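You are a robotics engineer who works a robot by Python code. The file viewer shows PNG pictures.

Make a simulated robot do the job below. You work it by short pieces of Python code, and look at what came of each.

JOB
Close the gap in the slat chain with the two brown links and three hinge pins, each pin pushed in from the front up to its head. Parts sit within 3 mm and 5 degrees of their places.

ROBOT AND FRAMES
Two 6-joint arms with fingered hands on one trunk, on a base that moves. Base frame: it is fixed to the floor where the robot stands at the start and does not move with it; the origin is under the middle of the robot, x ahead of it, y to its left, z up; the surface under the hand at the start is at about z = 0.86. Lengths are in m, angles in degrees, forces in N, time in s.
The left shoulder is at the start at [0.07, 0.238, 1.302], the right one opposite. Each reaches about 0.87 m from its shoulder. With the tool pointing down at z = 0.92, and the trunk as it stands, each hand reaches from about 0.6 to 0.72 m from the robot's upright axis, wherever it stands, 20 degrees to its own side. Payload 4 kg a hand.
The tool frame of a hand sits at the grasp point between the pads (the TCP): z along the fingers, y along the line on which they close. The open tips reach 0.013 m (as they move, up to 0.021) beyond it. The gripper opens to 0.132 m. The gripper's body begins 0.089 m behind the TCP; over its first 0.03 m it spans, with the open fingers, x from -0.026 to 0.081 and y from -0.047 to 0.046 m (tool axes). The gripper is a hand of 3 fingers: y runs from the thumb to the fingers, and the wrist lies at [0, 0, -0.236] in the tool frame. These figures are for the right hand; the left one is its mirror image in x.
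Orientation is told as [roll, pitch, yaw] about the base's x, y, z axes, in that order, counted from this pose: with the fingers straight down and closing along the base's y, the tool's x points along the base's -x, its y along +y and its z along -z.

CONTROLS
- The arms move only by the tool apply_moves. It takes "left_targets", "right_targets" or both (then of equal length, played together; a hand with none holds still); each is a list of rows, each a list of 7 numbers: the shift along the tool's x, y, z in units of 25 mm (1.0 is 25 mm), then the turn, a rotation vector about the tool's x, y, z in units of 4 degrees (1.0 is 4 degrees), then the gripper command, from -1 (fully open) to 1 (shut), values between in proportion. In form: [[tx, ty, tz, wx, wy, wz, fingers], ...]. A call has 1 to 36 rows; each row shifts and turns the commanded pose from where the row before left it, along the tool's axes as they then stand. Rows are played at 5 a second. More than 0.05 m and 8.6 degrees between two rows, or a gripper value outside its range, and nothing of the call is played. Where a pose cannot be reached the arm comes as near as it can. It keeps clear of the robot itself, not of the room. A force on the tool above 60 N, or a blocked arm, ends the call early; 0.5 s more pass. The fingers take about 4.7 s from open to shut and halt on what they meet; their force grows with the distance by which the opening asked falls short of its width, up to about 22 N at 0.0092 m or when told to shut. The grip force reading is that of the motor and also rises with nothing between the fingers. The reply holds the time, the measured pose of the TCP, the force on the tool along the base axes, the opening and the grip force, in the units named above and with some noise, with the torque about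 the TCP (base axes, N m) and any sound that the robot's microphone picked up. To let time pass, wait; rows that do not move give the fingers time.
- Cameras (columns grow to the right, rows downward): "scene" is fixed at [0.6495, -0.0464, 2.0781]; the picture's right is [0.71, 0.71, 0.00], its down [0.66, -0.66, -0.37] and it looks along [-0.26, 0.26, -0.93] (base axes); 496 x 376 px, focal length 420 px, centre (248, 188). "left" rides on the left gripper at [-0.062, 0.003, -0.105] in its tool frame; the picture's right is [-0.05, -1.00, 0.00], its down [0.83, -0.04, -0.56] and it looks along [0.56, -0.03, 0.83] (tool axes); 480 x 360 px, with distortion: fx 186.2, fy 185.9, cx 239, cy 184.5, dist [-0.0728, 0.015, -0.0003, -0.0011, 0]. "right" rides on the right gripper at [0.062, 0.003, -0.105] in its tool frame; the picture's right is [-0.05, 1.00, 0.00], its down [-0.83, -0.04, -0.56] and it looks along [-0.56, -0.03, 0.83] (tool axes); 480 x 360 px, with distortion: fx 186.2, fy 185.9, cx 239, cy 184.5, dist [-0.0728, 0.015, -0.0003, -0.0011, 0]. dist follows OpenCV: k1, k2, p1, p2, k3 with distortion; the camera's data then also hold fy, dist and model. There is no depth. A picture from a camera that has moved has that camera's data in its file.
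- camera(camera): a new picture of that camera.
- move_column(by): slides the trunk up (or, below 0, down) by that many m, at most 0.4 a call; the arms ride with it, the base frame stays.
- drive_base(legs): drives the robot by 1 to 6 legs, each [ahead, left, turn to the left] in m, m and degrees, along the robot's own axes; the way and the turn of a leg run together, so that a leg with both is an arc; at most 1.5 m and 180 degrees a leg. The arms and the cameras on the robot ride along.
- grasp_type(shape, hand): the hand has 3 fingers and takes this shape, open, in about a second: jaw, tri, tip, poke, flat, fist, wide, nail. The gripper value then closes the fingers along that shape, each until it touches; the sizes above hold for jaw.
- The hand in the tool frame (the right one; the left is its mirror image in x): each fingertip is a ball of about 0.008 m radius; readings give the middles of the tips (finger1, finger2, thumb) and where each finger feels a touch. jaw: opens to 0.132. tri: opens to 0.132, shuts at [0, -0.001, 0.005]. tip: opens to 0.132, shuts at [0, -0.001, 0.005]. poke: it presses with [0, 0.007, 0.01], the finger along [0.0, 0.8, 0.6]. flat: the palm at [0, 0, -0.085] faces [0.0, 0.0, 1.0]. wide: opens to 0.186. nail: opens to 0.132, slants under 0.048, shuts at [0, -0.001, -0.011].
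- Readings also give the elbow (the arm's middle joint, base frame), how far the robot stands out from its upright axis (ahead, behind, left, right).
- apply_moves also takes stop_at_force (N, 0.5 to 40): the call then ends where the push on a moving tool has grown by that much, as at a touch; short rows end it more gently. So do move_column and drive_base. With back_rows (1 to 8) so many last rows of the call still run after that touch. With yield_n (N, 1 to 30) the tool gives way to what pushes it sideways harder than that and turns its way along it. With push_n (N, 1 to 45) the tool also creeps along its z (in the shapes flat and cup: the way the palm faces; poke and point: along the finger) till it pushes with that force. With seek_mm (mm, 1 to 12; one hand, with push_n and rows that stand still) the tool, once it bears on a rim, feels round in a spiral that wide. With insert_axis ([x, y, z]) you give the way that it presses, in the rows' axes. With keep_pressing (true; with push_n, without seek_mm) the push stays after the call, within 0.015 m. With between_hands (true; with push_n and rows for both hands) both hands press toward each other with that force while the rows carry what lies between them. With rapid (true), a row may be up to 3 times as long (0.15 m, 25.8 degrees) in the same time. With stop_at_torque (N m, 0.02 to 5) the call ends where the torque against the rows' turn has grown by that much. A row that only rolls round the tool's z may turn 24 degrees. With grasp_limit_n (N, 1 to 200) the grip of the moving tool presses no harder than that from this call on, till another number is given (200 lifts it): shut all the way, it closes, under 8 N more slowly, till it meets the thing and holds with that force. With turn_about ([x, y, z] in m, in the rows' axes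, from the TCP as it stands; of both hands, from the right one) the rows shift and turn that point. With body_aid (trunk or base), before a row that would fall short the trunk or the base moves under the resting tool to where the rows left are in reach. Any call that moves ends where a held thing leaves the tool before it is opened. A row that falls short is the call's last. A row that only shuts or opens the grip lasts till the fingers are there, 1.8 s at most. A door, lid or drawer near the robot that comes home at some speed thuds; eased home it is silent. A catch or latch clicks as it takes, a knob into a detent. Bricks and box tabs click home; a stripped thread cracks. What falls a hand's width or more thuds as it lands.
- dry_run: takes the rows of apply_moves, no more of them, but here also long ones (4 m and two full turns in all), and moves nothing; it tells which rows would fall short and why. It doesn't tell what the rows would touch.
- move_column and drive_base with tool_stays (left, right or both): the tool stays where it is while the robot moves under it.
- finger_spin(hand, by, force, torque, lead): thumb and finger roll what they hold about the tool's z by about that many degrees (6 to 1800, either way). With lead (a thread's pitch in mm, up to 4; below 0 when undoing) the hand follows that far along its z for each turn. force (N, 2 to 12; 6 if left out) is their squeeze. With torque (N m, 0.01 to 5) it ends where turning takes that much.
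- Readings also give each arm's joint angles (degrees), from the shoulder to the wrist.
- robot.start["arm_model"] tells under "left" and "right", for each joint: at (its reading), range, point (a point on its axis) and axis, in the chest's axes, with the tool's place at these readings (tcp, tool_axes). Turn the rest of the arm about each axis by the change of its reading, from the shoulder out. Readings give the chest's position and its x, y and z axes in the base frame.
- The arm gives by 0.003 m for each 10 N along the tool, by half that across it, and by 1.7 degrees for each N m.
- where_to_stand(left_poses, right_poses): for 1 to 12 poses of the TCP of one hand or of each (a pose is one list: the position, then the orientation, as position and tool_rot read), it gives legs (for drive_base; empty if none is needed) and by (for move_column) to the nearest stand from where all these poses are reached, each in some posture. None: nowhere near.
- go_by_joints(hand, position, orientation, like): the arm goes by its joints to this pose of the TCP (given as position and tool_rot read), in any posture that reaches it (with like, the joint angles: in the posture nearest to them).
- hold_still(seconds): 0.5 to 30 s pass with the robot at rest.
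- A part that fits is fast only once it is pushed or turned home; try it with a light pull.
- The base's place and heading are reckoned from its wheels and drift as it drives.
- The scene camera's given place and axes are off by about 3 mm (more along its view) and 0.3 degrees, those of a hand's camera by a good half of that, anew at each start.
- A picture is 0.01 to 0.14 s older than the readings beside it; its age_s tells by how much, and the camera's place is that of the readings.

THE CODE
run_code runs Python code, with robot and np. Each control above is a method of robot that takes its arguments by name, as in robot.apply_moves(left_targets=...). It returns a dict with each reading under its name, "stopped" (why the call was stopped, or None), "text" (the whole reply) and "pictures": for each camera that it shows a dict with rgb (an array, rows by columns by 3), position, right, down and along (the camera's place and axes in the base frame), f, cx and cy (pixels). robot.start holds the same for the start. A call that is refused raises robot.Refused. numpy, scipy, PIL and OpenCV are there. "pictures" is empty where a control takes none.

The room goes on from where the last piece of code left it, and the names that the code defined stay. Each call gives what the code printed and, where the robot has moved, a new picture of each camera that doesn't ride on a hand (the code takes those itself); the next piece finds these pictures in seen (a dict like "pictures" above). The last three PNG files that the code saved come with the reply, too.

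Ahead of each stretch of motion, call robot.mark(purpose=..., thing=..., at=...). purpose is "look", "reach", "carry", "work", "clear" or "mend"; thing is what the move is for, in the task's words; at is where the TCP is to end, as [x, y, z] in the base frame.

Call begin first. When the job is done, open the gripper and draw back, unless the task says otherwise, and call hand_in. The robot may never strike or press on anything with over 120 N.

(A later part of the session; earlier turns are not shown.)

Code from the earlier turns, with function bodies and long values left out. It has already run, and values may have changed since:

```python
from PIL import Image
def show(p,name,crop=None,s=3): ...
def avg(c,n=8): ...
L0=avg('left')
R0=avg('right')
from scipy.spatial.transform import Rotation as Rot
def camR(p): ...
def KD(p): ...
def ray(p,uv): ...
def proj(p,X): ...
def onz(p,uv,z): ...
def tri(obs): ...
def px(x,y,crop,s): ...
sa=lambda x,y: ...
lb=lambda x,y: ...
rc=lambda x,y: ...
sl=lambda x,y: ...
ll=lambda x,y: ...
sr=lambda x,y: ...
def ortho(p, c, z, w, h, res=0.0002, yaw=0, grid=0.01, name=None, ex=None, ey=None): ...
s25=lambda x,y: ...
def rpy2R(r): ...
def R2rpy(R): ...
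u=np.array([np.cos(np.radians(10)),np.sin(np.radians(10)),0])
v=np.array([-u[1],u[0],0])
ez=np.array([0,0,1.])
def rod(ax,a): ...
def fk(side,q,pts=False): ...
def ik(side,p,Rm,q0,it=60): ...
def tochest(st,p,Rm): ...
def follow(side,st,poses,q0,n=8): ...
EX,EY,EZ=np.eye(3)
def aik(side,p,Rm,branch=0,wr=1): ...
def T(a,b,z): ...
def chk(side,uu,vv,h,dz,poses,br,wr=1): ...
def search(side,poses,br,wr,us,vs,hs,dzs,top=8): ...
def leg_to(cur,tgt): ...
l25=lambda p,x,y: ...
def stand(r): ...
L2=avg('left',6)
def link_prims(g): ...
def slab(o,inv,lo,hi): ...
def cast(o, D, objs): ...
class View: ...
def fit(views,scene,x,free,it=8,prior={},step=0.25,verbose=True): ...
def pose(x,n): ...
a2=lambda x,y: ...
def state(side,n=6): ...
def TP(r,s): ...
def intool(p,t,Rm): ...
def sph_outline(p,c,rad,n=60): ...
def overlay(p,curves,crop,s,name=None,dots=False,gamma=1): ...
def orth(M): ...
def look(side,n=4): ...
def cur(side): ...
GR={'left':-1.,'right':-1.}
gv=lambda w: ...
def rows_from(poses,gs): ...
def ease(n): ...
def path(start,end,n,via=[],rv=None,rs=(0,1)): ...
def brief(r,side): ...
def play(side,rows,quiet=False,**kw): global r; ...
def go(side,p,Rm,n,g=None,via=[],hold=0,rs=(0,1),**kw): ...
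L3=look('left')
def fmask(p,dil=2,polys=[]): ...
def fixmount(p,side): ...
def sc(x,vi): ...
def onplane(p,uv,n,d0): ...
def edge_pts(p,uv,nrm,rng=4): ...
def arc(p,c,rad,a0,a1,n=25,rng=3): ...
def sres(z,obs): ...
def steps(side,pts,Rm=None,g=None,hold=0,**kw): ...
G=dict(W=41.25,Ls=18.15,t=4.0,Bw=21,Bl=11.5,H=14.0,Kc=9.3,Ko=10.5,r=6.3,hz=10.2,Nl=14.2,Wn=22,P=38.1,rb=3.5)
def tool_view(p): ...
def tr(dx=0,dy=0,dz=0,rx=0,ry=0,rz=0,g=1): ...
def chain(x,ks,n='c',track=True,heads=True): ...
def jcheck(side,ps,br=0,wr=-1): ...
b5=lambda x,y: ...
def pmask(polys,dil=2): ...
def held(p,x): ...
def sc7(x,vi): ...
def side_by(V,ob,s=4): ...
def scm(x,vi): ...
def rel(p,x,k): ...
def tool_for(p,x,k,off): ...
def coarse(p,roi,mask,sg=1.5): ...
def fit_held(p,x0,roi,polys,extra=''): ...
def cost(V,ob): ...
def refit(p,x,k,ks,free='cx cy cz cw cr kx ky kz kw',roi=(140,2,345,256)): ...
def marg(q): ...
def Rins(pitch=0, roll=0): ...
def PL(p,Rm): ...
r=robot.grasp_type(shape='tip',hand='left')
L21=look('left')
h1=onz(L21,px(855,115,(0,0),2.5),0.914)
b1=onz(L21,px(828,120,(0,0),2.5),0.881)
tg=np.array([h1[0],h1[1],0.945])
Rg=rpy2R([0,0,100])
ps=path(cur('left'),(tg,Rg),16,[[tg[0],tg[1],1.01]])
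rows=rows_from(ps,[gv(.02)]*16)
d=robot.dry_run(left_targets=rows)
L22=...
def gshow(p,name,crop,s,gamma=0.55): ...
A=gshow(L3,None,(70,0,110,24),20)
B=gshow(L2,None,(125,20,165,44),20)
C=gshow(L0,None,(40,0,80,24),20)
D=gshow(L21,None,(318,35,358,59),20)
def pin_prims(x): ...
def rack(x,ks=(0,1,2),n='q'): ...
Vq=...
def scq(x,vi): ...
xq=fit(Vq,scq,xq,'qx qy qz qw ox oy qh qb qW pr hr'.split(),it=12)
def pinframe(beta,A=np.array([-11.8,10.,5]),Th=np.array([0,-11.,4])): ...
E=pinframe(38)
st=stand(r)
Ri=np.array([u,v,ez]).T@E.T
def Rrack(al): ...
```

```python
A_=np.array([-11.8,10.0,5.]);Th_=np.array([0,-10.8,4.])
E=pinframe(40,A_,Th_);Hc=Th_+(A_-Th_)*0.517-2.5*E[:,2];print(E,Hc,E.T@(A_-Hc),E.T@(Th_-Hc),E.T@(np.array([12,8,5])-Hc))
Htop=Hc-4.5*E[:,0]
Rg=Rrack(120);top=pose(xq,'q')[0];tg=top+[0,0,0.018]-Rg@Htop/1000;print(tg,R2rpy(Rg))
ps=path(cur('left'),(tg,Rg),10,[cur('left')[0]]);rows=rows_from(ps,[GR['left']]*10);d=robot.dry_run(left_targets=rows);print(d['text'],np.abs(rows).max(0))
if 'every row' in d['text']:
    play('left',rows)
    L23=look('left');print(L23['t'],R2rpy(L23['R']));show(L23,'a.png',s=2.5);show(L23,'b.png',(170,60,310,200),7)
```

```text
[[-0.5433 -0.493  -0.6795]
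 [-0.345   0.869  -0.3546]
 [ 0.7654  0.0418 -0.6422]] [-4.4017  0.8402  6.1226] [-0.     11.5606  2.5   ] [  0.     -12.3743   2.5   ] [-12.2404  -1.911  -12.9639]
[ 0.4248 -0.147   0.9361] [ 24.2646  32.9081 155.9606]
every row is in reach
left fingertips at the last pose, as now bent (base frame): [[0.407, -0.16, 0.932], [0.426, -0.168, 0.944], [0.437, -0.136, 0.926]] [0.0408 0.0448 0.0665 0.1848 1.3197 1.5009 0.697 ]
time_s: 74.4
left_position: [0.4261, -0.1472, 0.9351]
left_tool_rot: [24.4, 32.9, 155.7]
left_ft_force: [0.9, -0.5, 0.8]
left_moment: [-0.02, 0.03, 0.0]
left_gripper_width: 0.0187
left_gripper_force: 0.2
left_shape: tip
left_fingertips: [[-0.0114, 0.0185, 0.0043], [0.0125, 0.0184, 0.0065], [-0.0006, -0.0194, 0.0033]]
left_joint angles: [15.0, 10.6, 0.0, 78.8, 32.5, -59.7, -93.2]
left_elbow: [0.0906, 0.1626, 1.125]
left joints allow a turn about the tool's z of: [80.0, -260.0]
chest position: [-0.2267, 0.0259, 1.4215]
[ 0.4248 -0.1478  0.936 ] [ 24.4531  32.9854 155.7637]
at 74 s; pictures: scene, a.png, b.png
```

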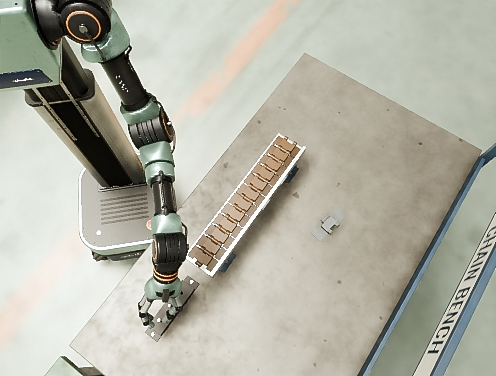

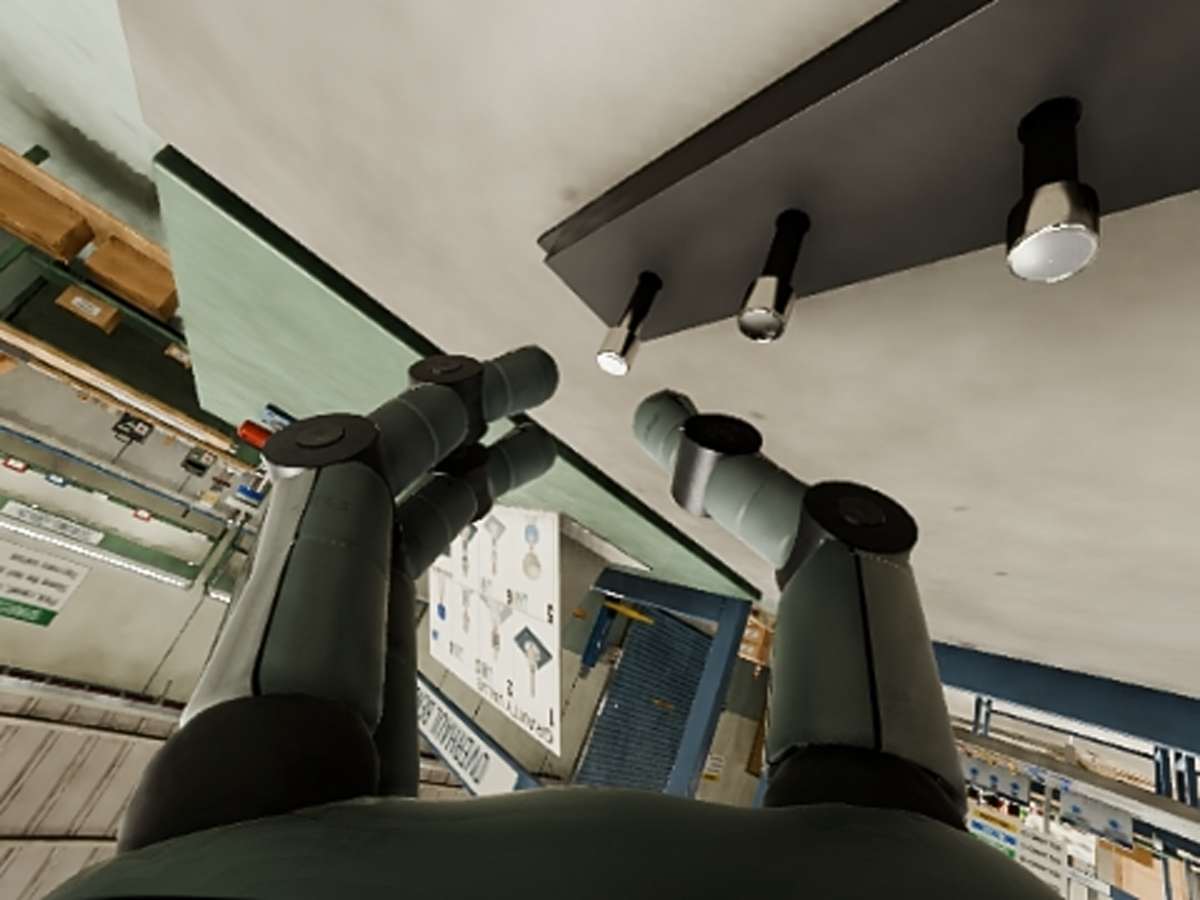

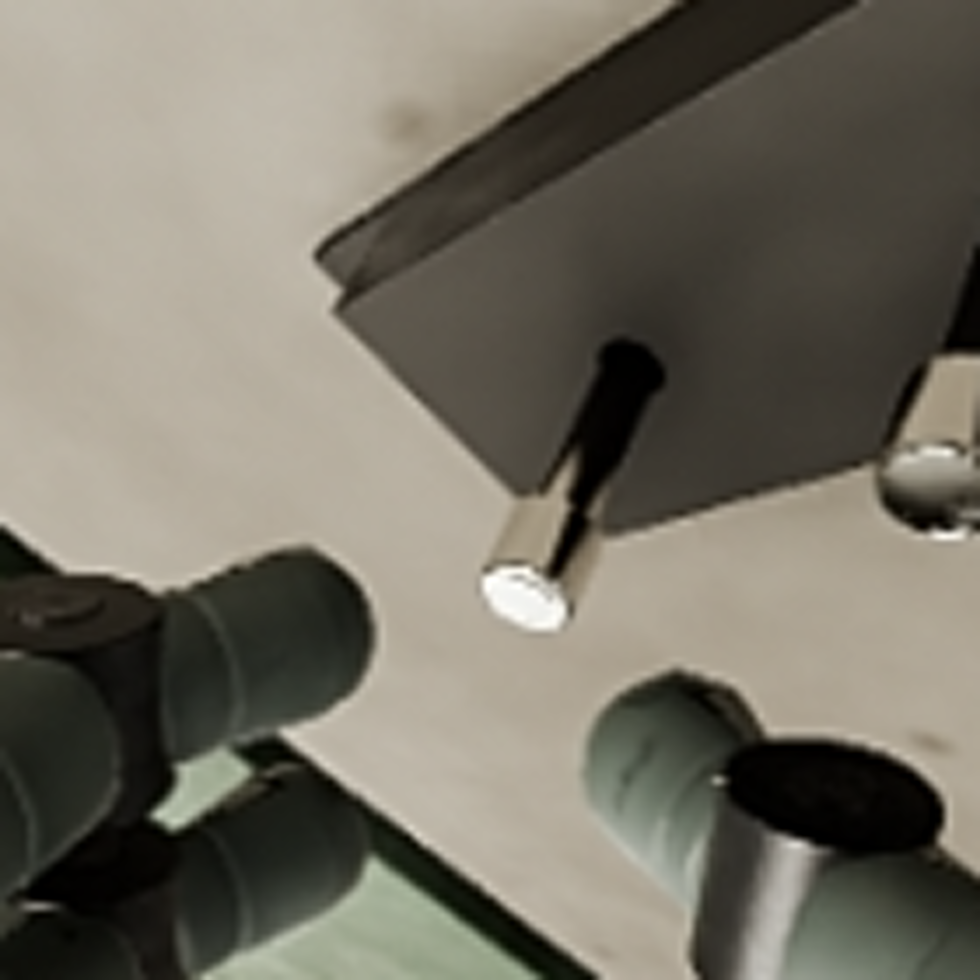

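```python
b7=lambda x,y:px(x,y,(170,60),7)
FQ=[[(0,100),(150,125),(180,140),(215,135),(226,145),(226,180),(260,205),(250,165),(262,153),(285,158),(310,170),(370,195),(380,360),(0,360)]]
V23=View(L23,(205,1,470,160),pmask(FQ),hp=3,ss=5)
x=dict(xq,qr=0,qp=0)
x=fit([coarse(L23,V23.roi,pmask(FQ))],lambda x,vi:rack(x),x,'qx qy qz qw qe'.split(),it=15,step=.7)
x=fit([V23],lambda x,vi:rack(x),x,'qx qy qz qw qe qh hl hr pr qb'.split(),it=12)
x23=x;Image.fromarray(V23.pic(rack(x),4)).save('a.png')
def head_in_pinframe(p,top): return E.T@(p['R'].T@(top-p['t'])*1000-Htop)
print(head_in_pinframe(L23,pose(x,'q')[0]))
print(tri([(L22,px(270,440,(223,128),18)),(L23,b7(525,598))]))
print(tri([(L22,px(815-540,365,(226,70),18)),(L23,px(761,324,(0,0),2.5))]))
pl=tool_view(L23)
overlay(pl,[sph_outline(pl,np.array(c)/1000,rr_) for c,rr_ in zip([(-11.8,18.3,5),(11.8,18.3,5),(0,-19.1,4)],[.008,.008,.0088])],(180,120,310,205),8,'b.png',dots=True,gamma=.7);
```

```text
it 9 rms 5.54 last 0.02 qx=421.82(0.02) qy=-149.95(0.02) qz=915.96(0.04) qw=9.41(0.02) qe=28.26(0.11)
it 5 rms 7.85 last 0.02 qx=422.09(0.01) qy=-149.89(0.01) qz=916.00(0.02) qw=9.57(0.01) qe=29.22(0.05) qh=31.69(0.02) hl=8.40(0.03) hr=4.76(0.01) pr=3.18(0.02) qb=3.63(0.03)
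[17.6959  0.222   0.86  ]
(array([ 0.4228, -0.1496,  0.9159]), [array([-0.1,  0.1]), array([0.2, 0. ])])
(array([ 0.4151, -0.1053,  0.9157]), [array([-0. ,  0.1]), array([0.1, 0. ])])
at 74 s; pictures: a.png, b.png
```

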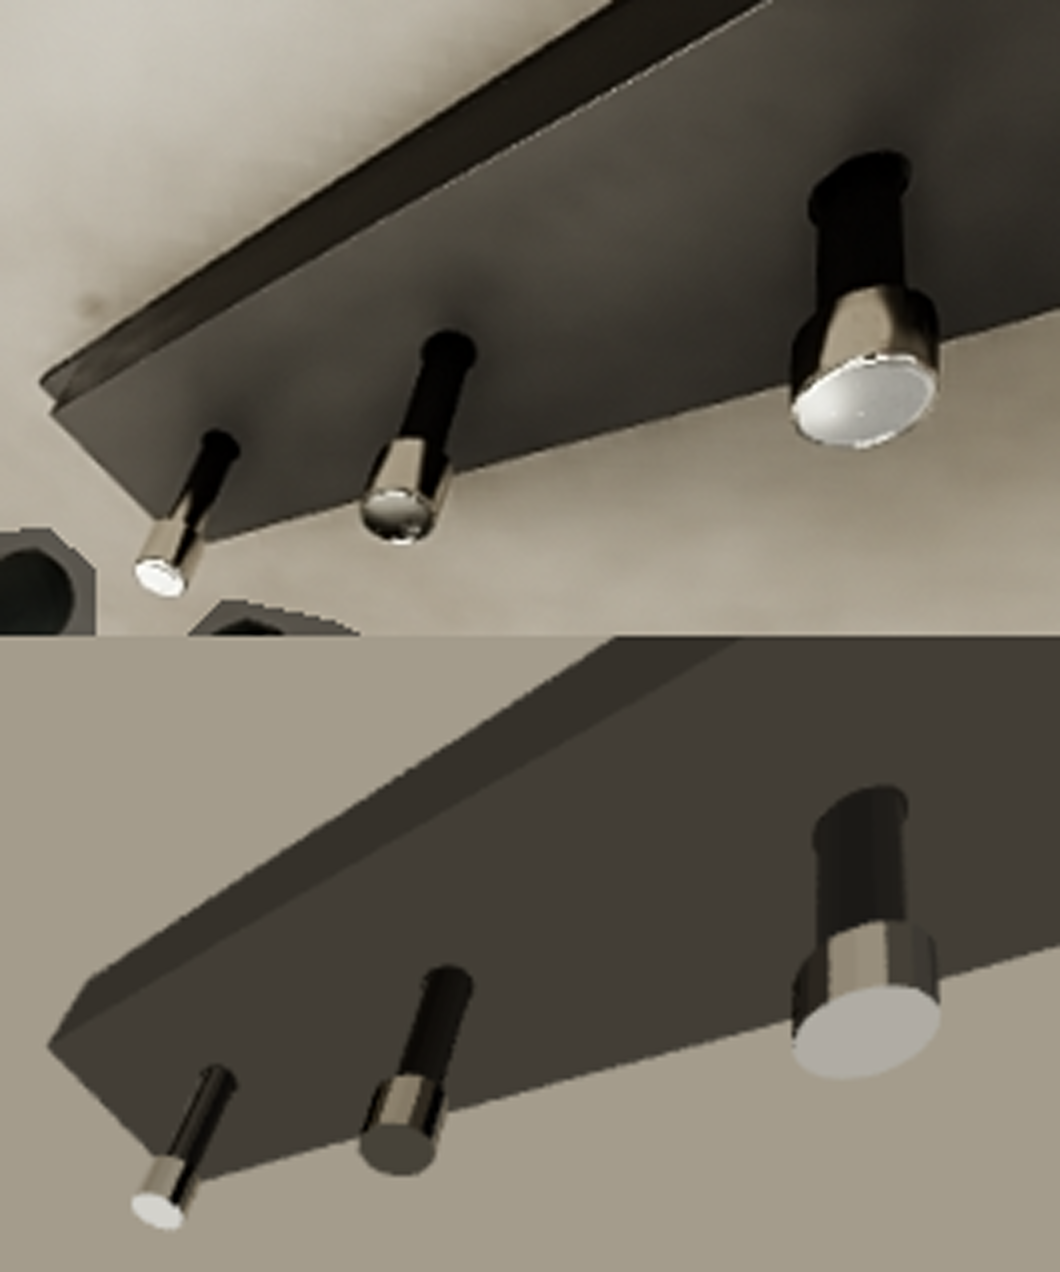

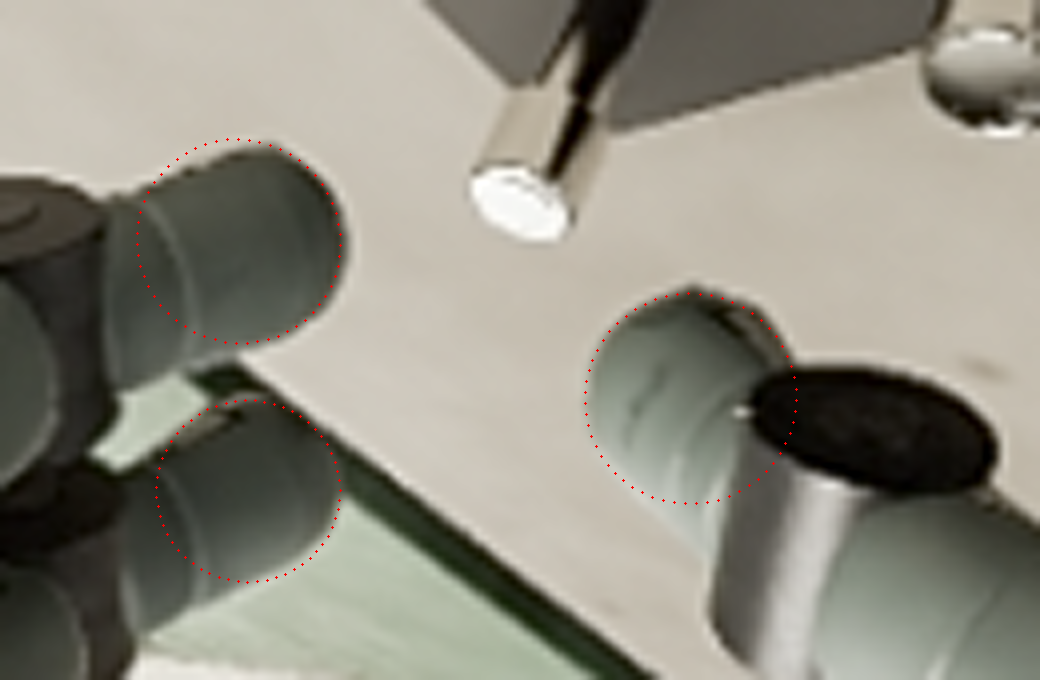

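```python
G.update(hr=4.75,hl=8.7,pr=3.175)
def pr_(d,g=None,rot=(0,0,0)):
    # a row given in the pin frame (mm, degrees)
    return tr(*(E@np.array(d,float)),*(E@np.array(rot,float)),g=GR['left'] if g is None else g)
def prows(d,n,g=None): return [pr_(np.array(d)*s,g) for s in np.diff(ease(n))]
def rackfit(p,x,ks=(0,1,2),roi=(205,1,470,175),mask=None):
    mask=pmask(FQ) if mask is None else mask
    V=View(p,roi,mask,hp=3,ss=5)
    x=fit([coarse(p,roi,mask)],lambda x,vi:rack(x,ks),x,'qx qy qz qw'.split(),it=15,step=.7,verbose=False)
    x=fit([V],lambda x,vi:rack(x,ks),x,'qx qy qz qw'.split(),it=12);Image.fromarray(V.pic(rack(x,ks),3)).save('a.png')
    print('head in pin frame',head_in_pinframe(p,rack(x)[ks[0]][0]));return x
play('left',prows([17.6,0.2,0.7],5,gv(.014)))
L24=look('left')
FQ2=[[(0,100),(150,125),(180,140),(220,134),(229,145),(229,180),(260,205),(248,165),(258,152),(285,158),(310,170),(370,195),(380,360),(0,360)]]
x24=rackfit(L24,x23,mask=pmask(FQ2,1));show(L24,'b.png',(190,100,300,200),9)
```

```text
time_s: 75.7
left_position: [0.425, -0.1483, 0.917]
left_tool_rot: [24.4, 32.9, 155.7]
left_ft_force: [0.0, 0.1, -0.8]
left_moment: [0.0, 0.0, 0.01]
left_gripper_width: 0.0141
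left_gripper_force: 0.0
left_shape: tip
left_fingertips: [[-0.0119, 0.0142, 0.0046], [0.0114, 0.015, 0.0045], [-0.0001, -0.016, 0.0036]]
left_joint angles: [15.1, 10.2, 0.0, 75.4, 33.1, -56.9, -95.2]
left_elbow: [0.0914, 0.1634, 1.1257]
left joints allow a turn about the tool's z of: [70.0, -260.0]
chest position: [-0.2267, 0.0258, 1.4215]
it 3 rms 9.22 last 0.02 qx=422.18(0.01) qy=-149.91(0.01) qz=916.45(0.01) qw=9.47(0.01)
head in pin frame [-0.8152  0.4795  0.5964]
at 76 s; pictures: scene, a.png, b.png
```

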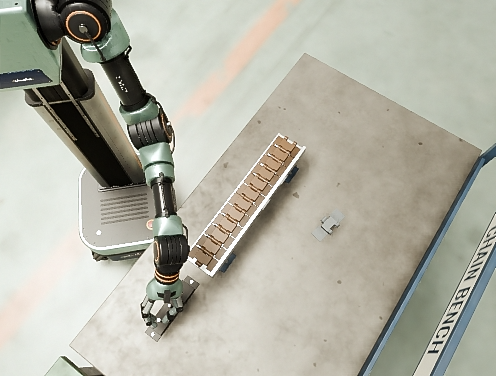

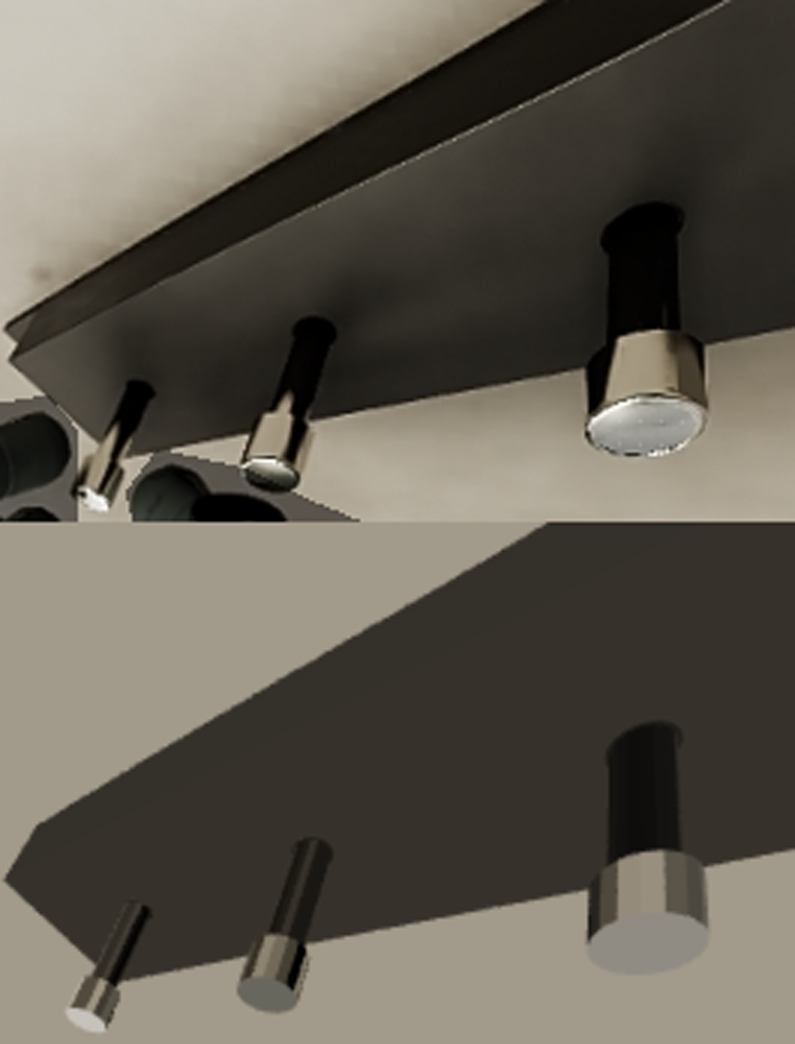

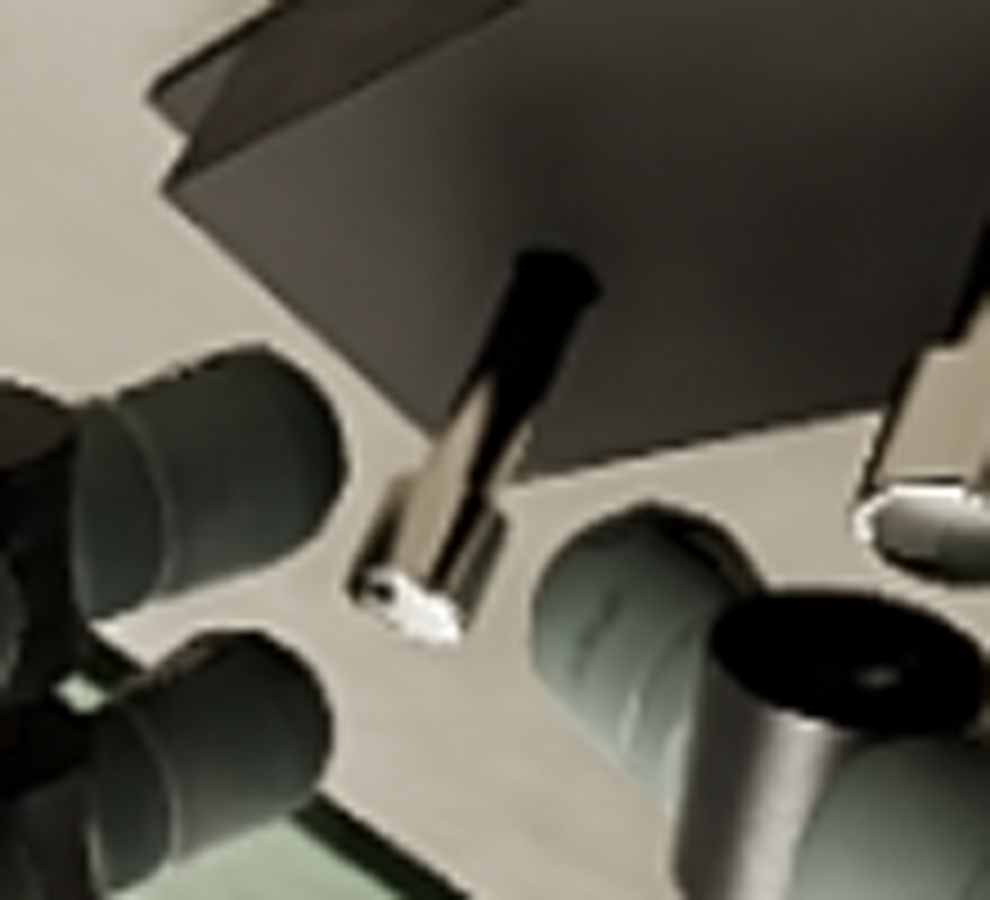

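```python
play('left',[pr_([-0.9,0.4,0.3]),tr(),tr(),tr()],grasp_limit_n=7)
L25=look('left')
FQ3=[[(0,100),(150,125),(180,140),(226,133),(237,145),(240,160),(252,152),(285,158),(310,170),(370,195),(380,360),(0,360)]]
x25=rackfit(L25,x24,mask=pmask(FQ3,1));show(L25,'b.png',(190,100,300,200),9)
```

```text
time_s: 77.5
left_position: [0.4234, -0.1461, 0.9197]
left_tool_rot: [24.3, 32.8, 155.6]
left_ft_force: [-1.1, 1.7, 0.3]
left_mean force: [-0.67, 1.43, 0.01]
left_moment: [0.02, 0.03, -0.04]
left_gripper_width: 0.0
left_gripper_force: 6.7
left_shape: tip
left_fingertips: [[-0.0119, 0.0056, 0.0051], [0.0115, 0.0029, 0.0048], [-0.0004, -0.0081, 0.0041]]
left_touch: [[-0.0065, 0.0046, 0.0082], -, [-0.0013, -0.0016, 0.0057]]
left_joint angles: [14.8, 10.3, 0.0, 75.9, 33.0, -57.2, -95.0]
left_elbow: [0.0888, 0.1639, 1.1259]
left joints allow a turn about the tool's z of: [70.0, -260.0]
chest position: [-0.2286, 0.0267, 1.4228]
it 4 rms 8.48 last 0.02 qx=421.73(0.01) qy=-150.06(0.01) qz=916.24(0.01) qw=9.54(0.01)
head in pin frame [-0.2784  0.2504 -1.5077]
at 78 s; pictures: scene, a.png, b.png
```

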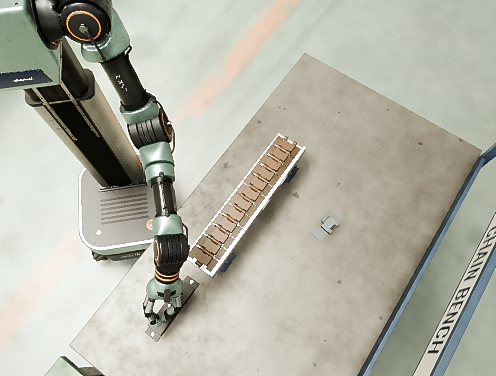

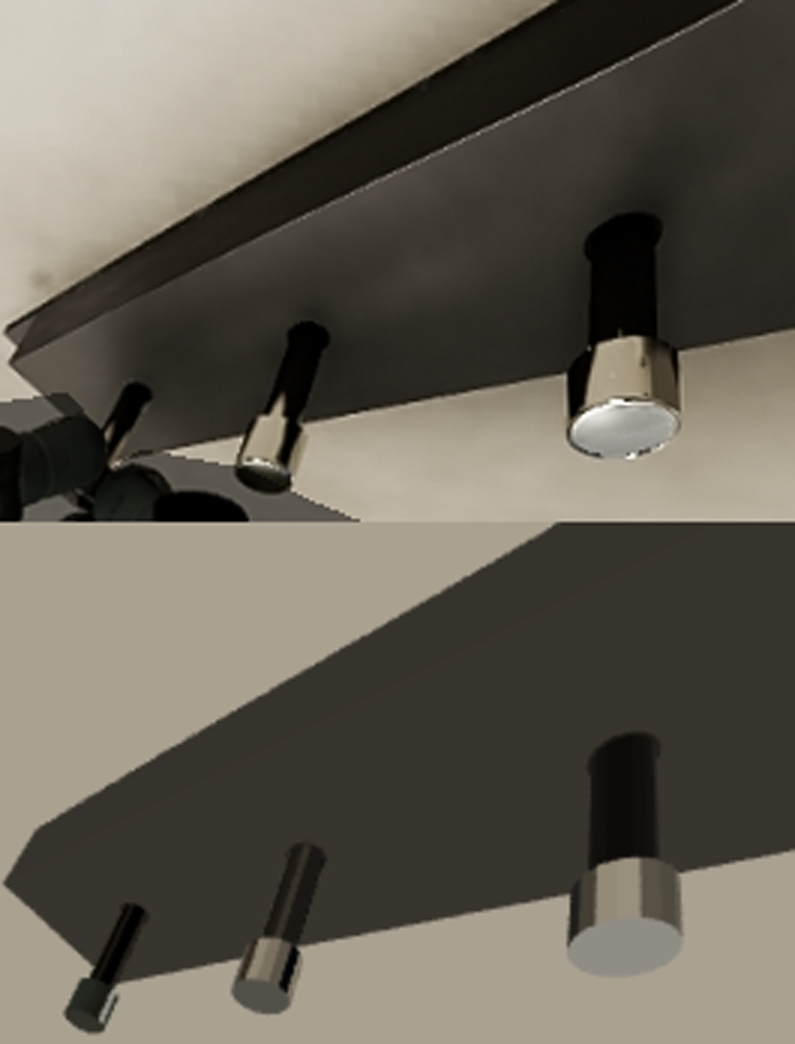

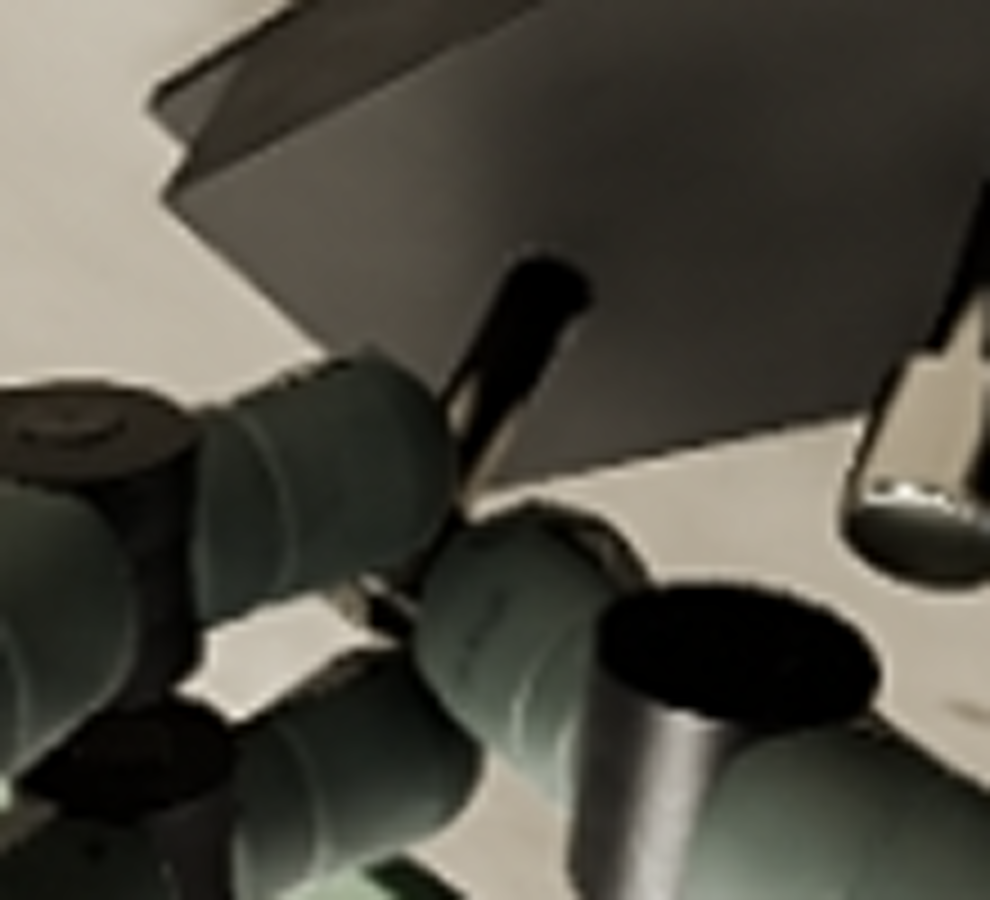

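```python
r=robot.hold_still(seconds=2);brief(r,'left')
L26=look('left',8)
x26=rackfit(L26,x25,mask=pmask(FQ3,1))
def pin_curves(top,d,L=51):
    a=np.cross(d,[0.3,0.5,0.1]);a/=np.linalg.norm(a);b=np.cross(d,a);th=np.linspace(0,2*np.pi,30);ring=np.cos(th)[:,None]*a+np.sin(th)[:,None]*b
    return [top+d*s/1000+ring*rr_/1000 for s,rr_ in [(0,4.75),(8.7,4.75),(20,3.175),(31.7,3.175),(L,3.175)]]
cs=pin_curves(pose(x26,'q')[0],-ez,31.7)
Image.fromarray(np.hstack([overlay(L25,cs,(210,120,270,195),12,dots=True,gamma=.55),overlay(L26,cs,(210,120,270,195),12,dots=True,gamma=.55)])).save('b.png')
```

```text
time_s: 79.5
left_position: [0.4235, -0.1457, 0.9197]
left_tool_rot: [24.3, 32.8, 155.6]
left_ft_force: [-0.5, 3.1, 1.0]
left_mean force: [-0.99, 3.42, -0.19]
left_moment: [-0.04, 0.02, 0.0]
left_gripper_width: 0.0
left_gripper_force: 6.9
left_shape: tip
left_fingertips: [[-0.0115, 0.005, 0.005], [0.0122, 0.0023, 0.0028], [-0.0004, -0.0081, 0.0041]]
left_touch: [[-0.0065, 0.0023, 0.0079], -, [-0.0003, -0.0012, 0.0062]]
left_joint angles: [14.8, 10.3, 0.0, 75.9, 33.0, -57.2, -95.0]
left_elbow: [0.0888, 0.1639, 1.1259]
chest position: [-0.2286, 0.0269, 1.4228]
it 3 rms 7.83 last 0.02 qx=421.70(0.01) qy=-150.05(0.01) qz=916.23(0.02) qw=9.56(0.01)
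head in pin frame [-0.2257  0.5579 -1.8088]
at 80 s; pictures: scene, a.png, b.png
```

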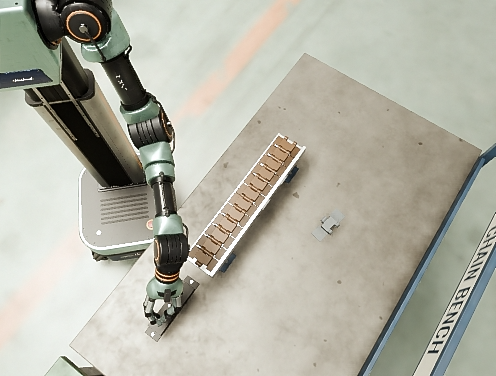

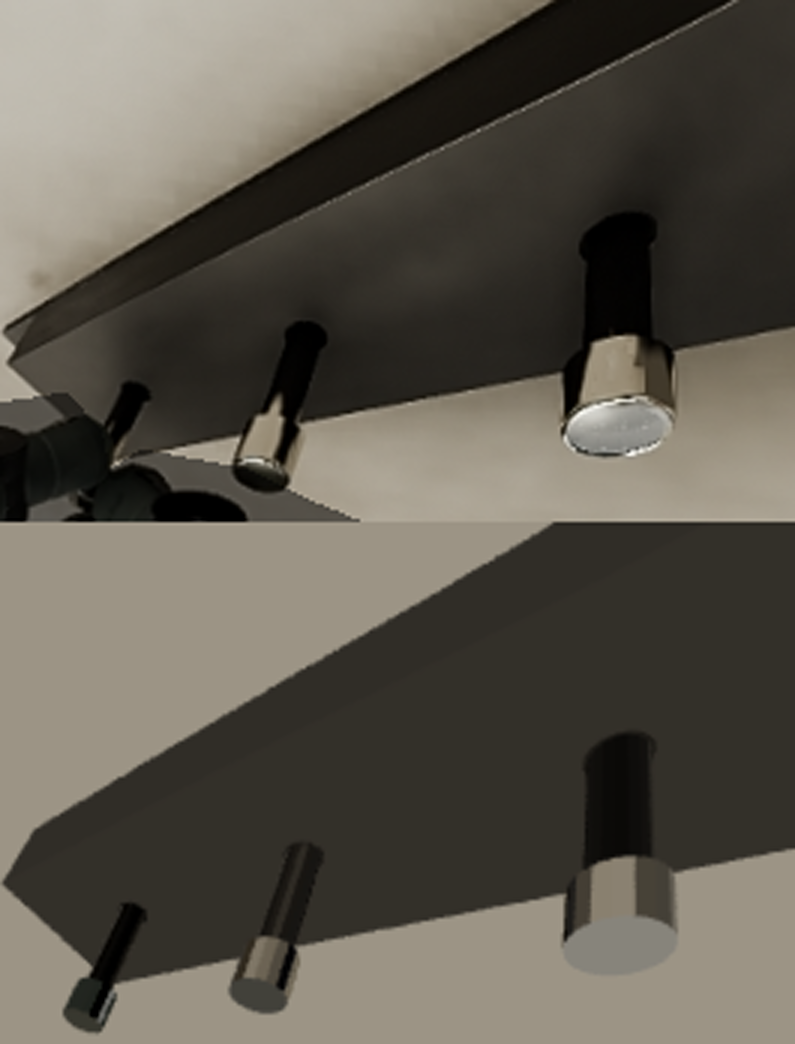

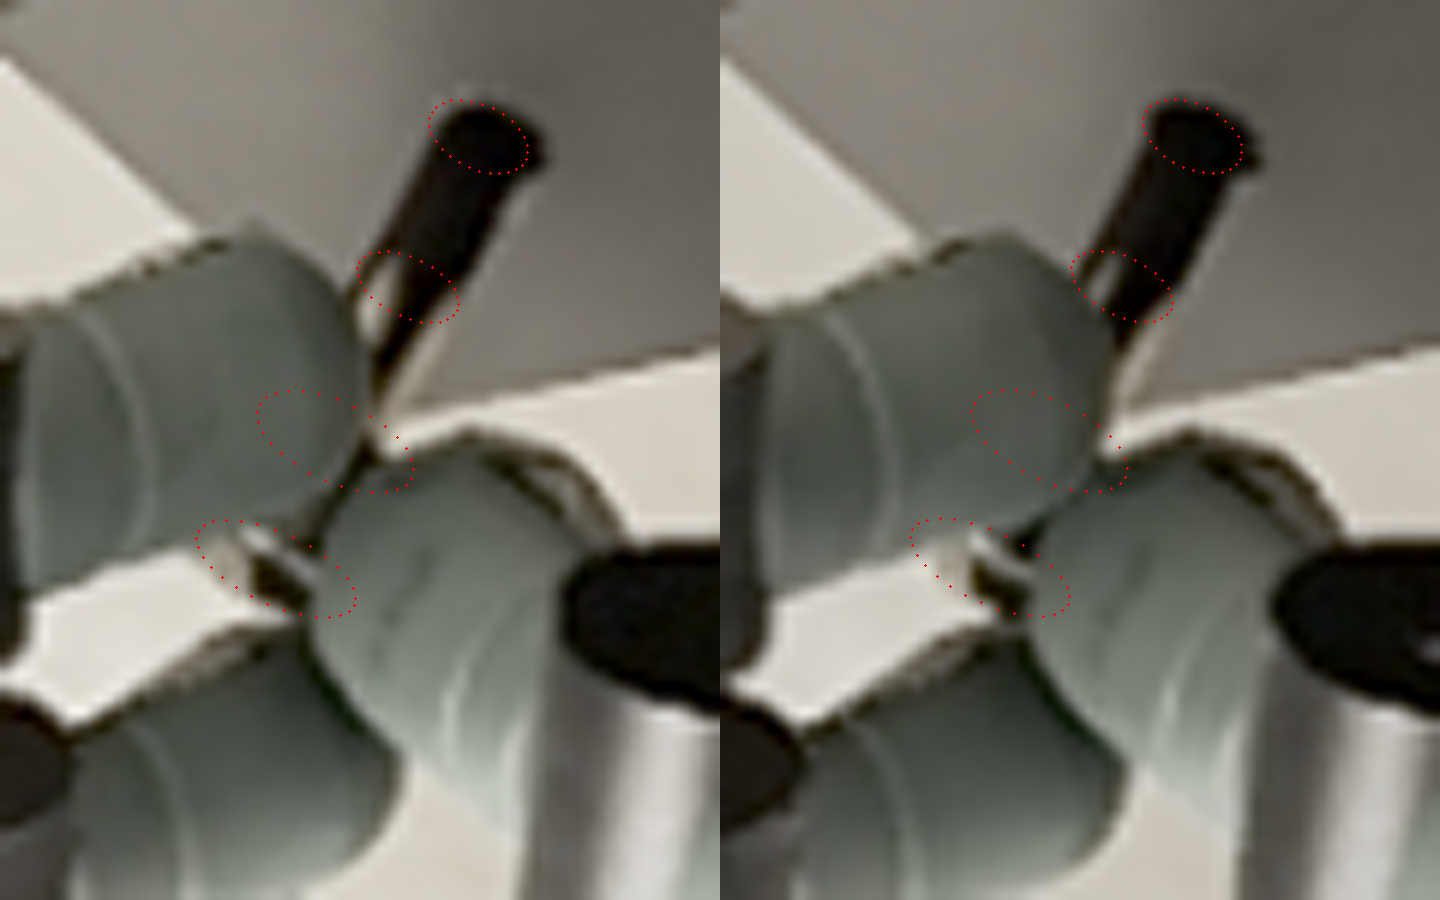

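```python
t_,R_=cur('left')
robot.mark(purpose='mend',thing='first hinge pin',at=[float(a) for a in t_])
g=gv(.014)
play('left',[tr(g=g),pr_([0,0.2,-1.7],g),pr_([0,0.1,-1.7],g)])
L27=look('left')
x27=rackfit(L27,x26,mask=pmask(FQ2,1))
overlay(L27,pin_curves(pose(x27,'q')[0],-ez,31.7),(200,120,280,195),12,'b.png',dots=True,gamma=.6);
```

```text
time_s: 81.2
left_position: [0.4264, -0.1508, 0.9186]
left_tool_rot: [24.4, 33.0, 155.7]
left_ft_force: [-0.5, -0.3, 0.4]
left_moment: [0.02, 0.02, -0.01]
left_gripper_width: 0.0134
left_gripper_force: 0.1
left_shape: tip
left_fingertips: [[-0.0119, 0.0148, 0.0048], [0.0121, 0.0154, 0.0068], [0.0009, -0.016, 0.0043]]
left_joint angles: [15.6, 9.8, 0.0, 75.0, 32.6, -57.0, -95.1]
left_elbow: [0.0888, 0.1562, 1.1258]
left joints allow a turn about the tool's z of: [70.0, -260.0]
chest position: [-0.2259, 0.0245, 1.4216]
it 5 rms 9.38 last 0.01 qx=423.01(0.01) qy=-148.55(0.01) qz=915.90(0.01) qw=9.46(0.01)
head in pin frame [ 0.16   -0.6717  3.8757]
at 81 s; pictures: scene, a.png, b.png
```

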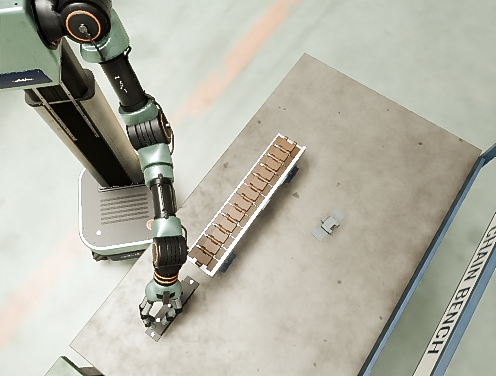

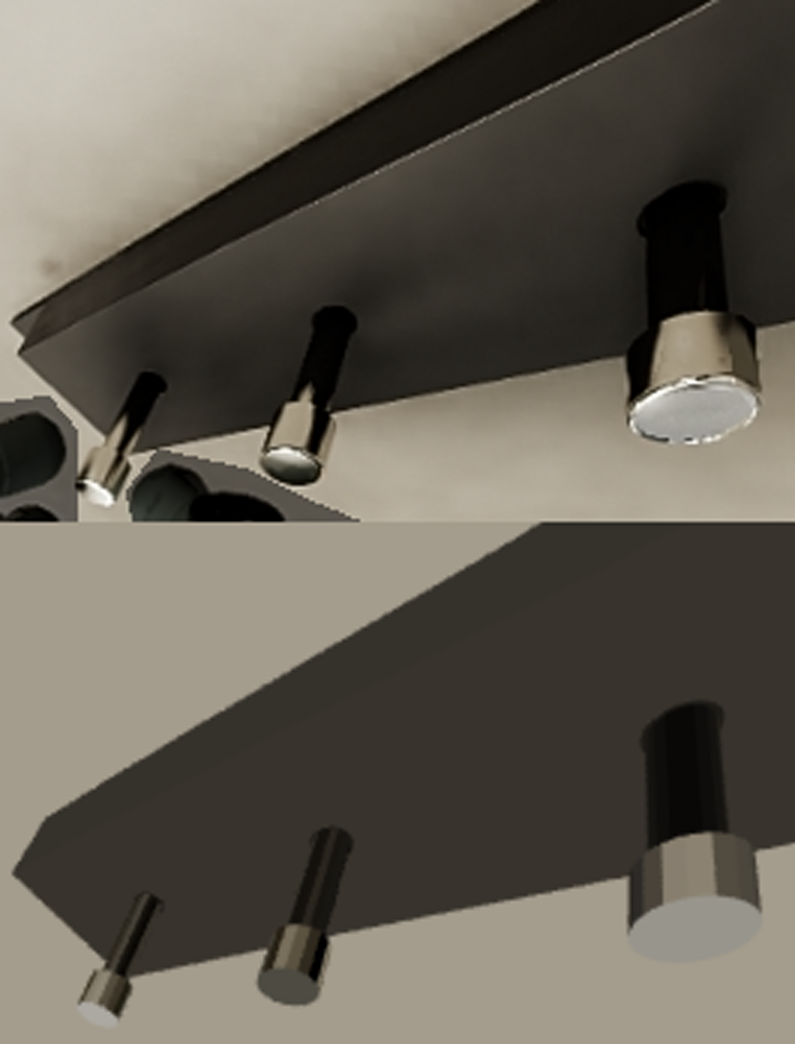

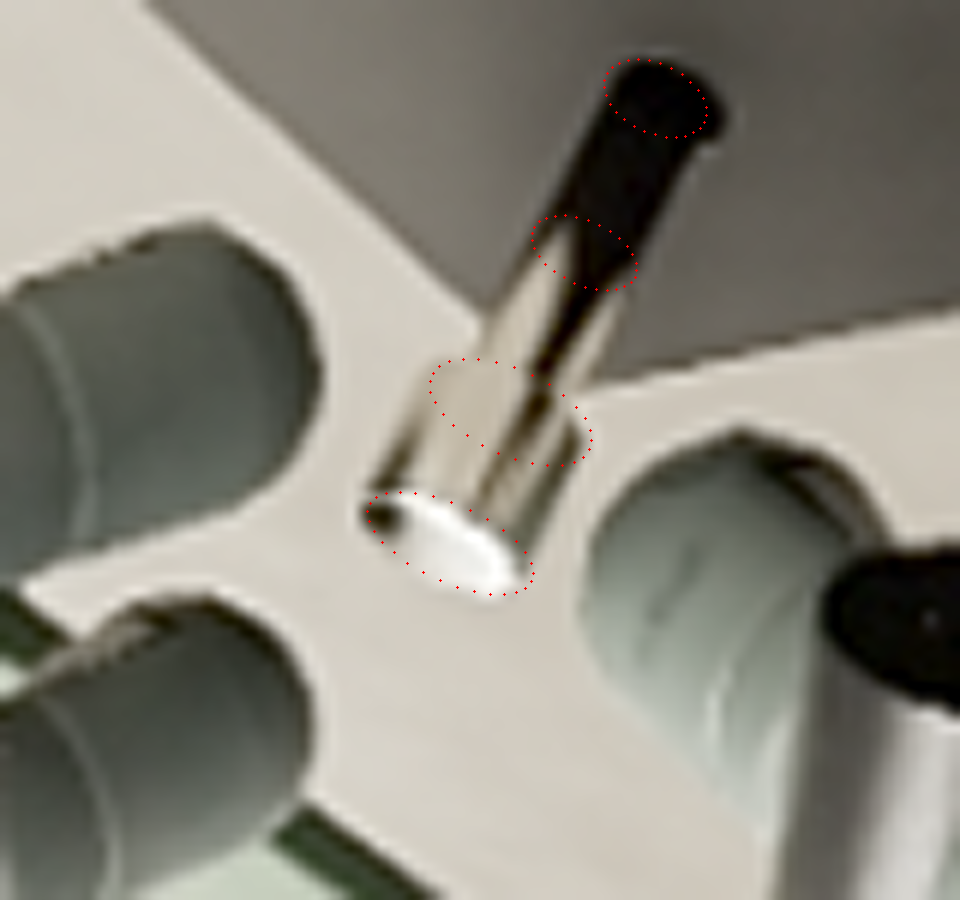

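```python
g=gv(.002)
play('left',[pr_([0.1,-0.4,1.0]),tr(g=g),tr(g=g),tr(g=g),tr(g=g)],grasp_limit_n=7)
L28=look('left')
x28=rackfit(L28,x27,mask=pmask(FQ3,1))
overlay(L28,pin_curves(pose(x28,'q')[0],-ez,31.7),(200,120,280,195),12,'b.png',dots=True,gamma=.6);
def tips_pf(r):
    for k in ['left_fingertips','left_touch']:
        print(k,[None if (a is None or isinstance(a,str)) else np.round(E.T@(np.array(a)*1000-Hc),1) for a in r.get(k,[])])
tips_pf(r)
```

```text
time_s: 82.8
left_position: [0.4252, -0.1498, 0.9194]
left_tool_rot: [24.4, 33.0, 155.7]
left_ft_force: [-0.3, 0.0, -0.3]
left_mean force: [0.18, 0.36, -0.23]
left_moment: [-0.03, 0.0, -0.01]
left_gripper_width: 0.0017
left_gripper_force: 7.0
left_shape: tip
left_fingertips: [[-0.0125, 0.011, 0.0055], [0.0129, 0.0033, 0.003], [0.0004, -0.008, 0.0036]]
left_touch: [[-0.008, 0.0058, 0.0052], -, [-0.0031, -0.0022, 0.0037]]
left_joint angles: [15.4, 10.0, 0.0, 75.2, 32.8, -56.9, -95.1]
left_elbow: [0.0905, 0.1603, 1.1252]
left joints allow a turn about the tool's z of: [70.0, -260.0]
chest position: [-0.2259, 0.0247, 1.4216]
it 3 rms 8.72 last 0.02 qx=422.29(0.01) qy=-148.98(0.01) qz=916.44(0.02) qw=9.57(0.01)
head in pin frame [-0.172  -0.2319  2.6351]
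left_fingertips [array([ 0.4, 12.8,  2.3]), array([-12.6,  -6.5, -10.6]), array([ -1.5, -10.2,   1.5])]
left_touch [array([-0.5,  6. ,  1.3]), None, array([-1.5, -3.4,  1.7])]
at 83 s; pictures: scene, a.png, b.png
```

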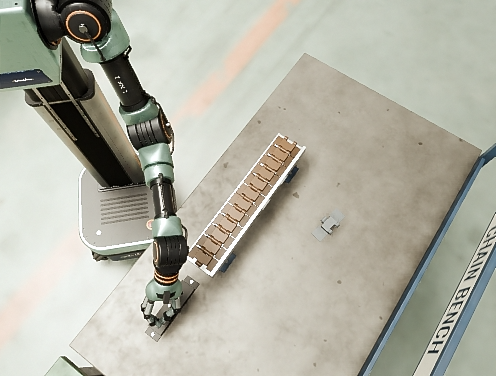

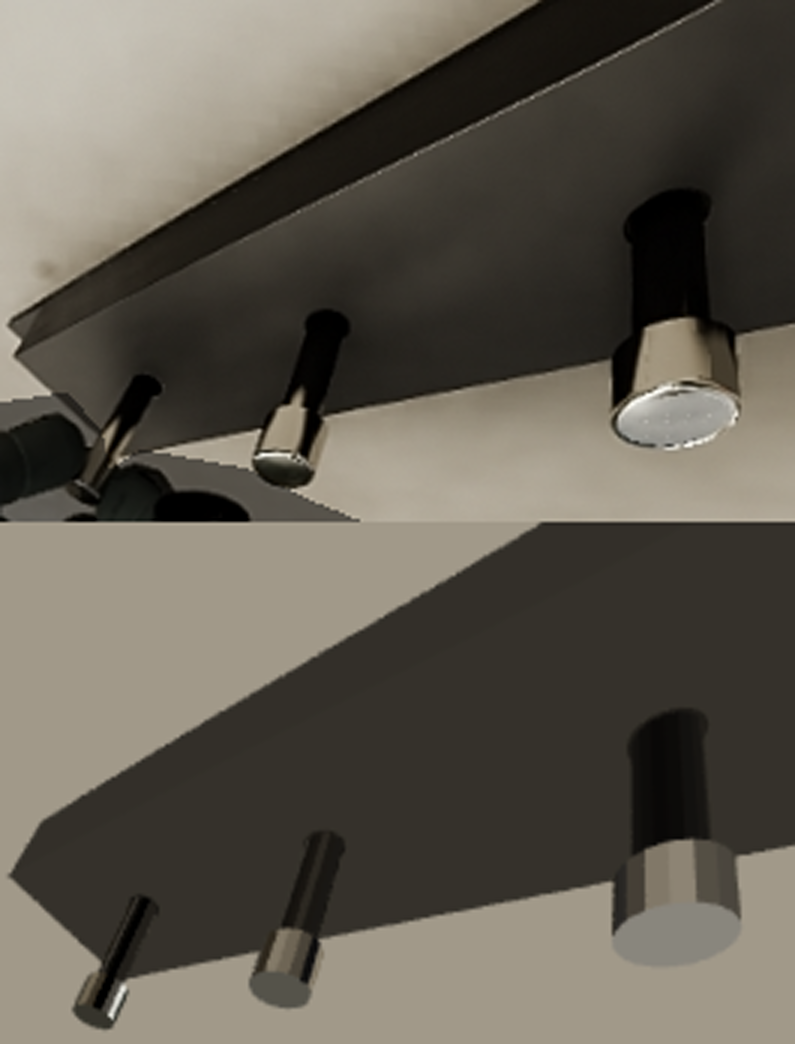

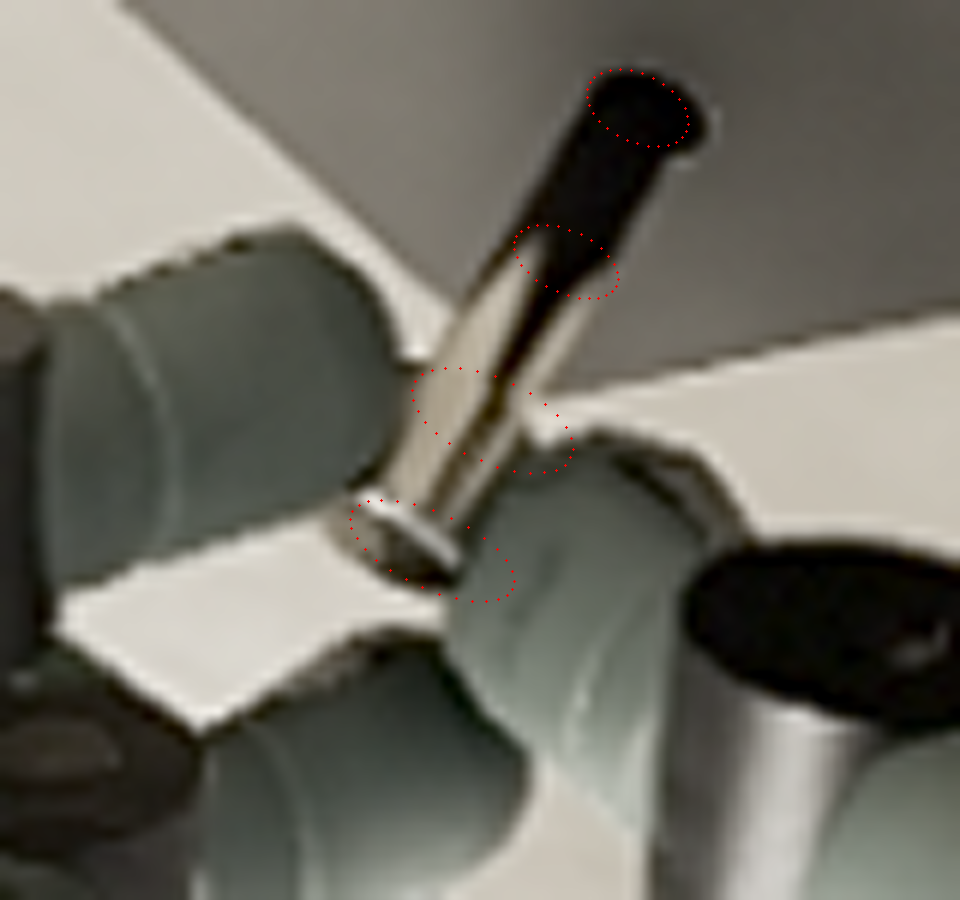

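```python
robot.mark(purpose='carry',thing='first hinge pin',at=[0.32,0.215,0.942])
play('left',prows([-9,0.5,0],5)+[tr(g=g)]*8);tips_pf(r)
L29=look('left')
Image.fromarray(np.hstack([overlay(p,[],(205,115,275,195),11,gamma=.6) for p in (L28,L29)])).save('b.png')
```

```text
time_s: 85.5
left_position: [0.4251, -0.1496, 0.928]
left_tool_rot: [24.4, 33.0, 155.7]
left_ft_force: [-0.5, 0.7, -0.5]
left_mean force: [-0.05, 0.11, -0.15]
left_moment: [0.0, -0.01, 0.02]
left_gripper_width: 0.0002
left_gripper_force: 7.2
left_shape: tip
left_fingertips: [[-0.0125, 0.011, 0.0055], [0.0129, 0.0033, 0.003], [0.0004, -0.008, 0.0036]]
left_touch: [[-0.008, 0.0062, 0.0056], -, [-0.0028, -0.002, 0.0053]]
left_joint angles: [15.3, 10.1, 0.0, 77.0, 32.4, -58.5, -94.0]
left_elbow: [0.0902, 0.1586, 1.1282]
left joints allow a turn about the tool's z of: [70.0, -260.0]
chest position: [-0.226, 0.0246, 1.4216]
left_fingertips [array([ 0.4, 12.8,  2.3]), array([-12.6,  -6.5, -10.6]), array([ -1.5, -10.2,   1.5])]
left_touch [array([-0.3,  6.4,  0.9]), None, array([-0.5, -3.3,  0.4])]
at 86 s; pictures: scene, b.png
```

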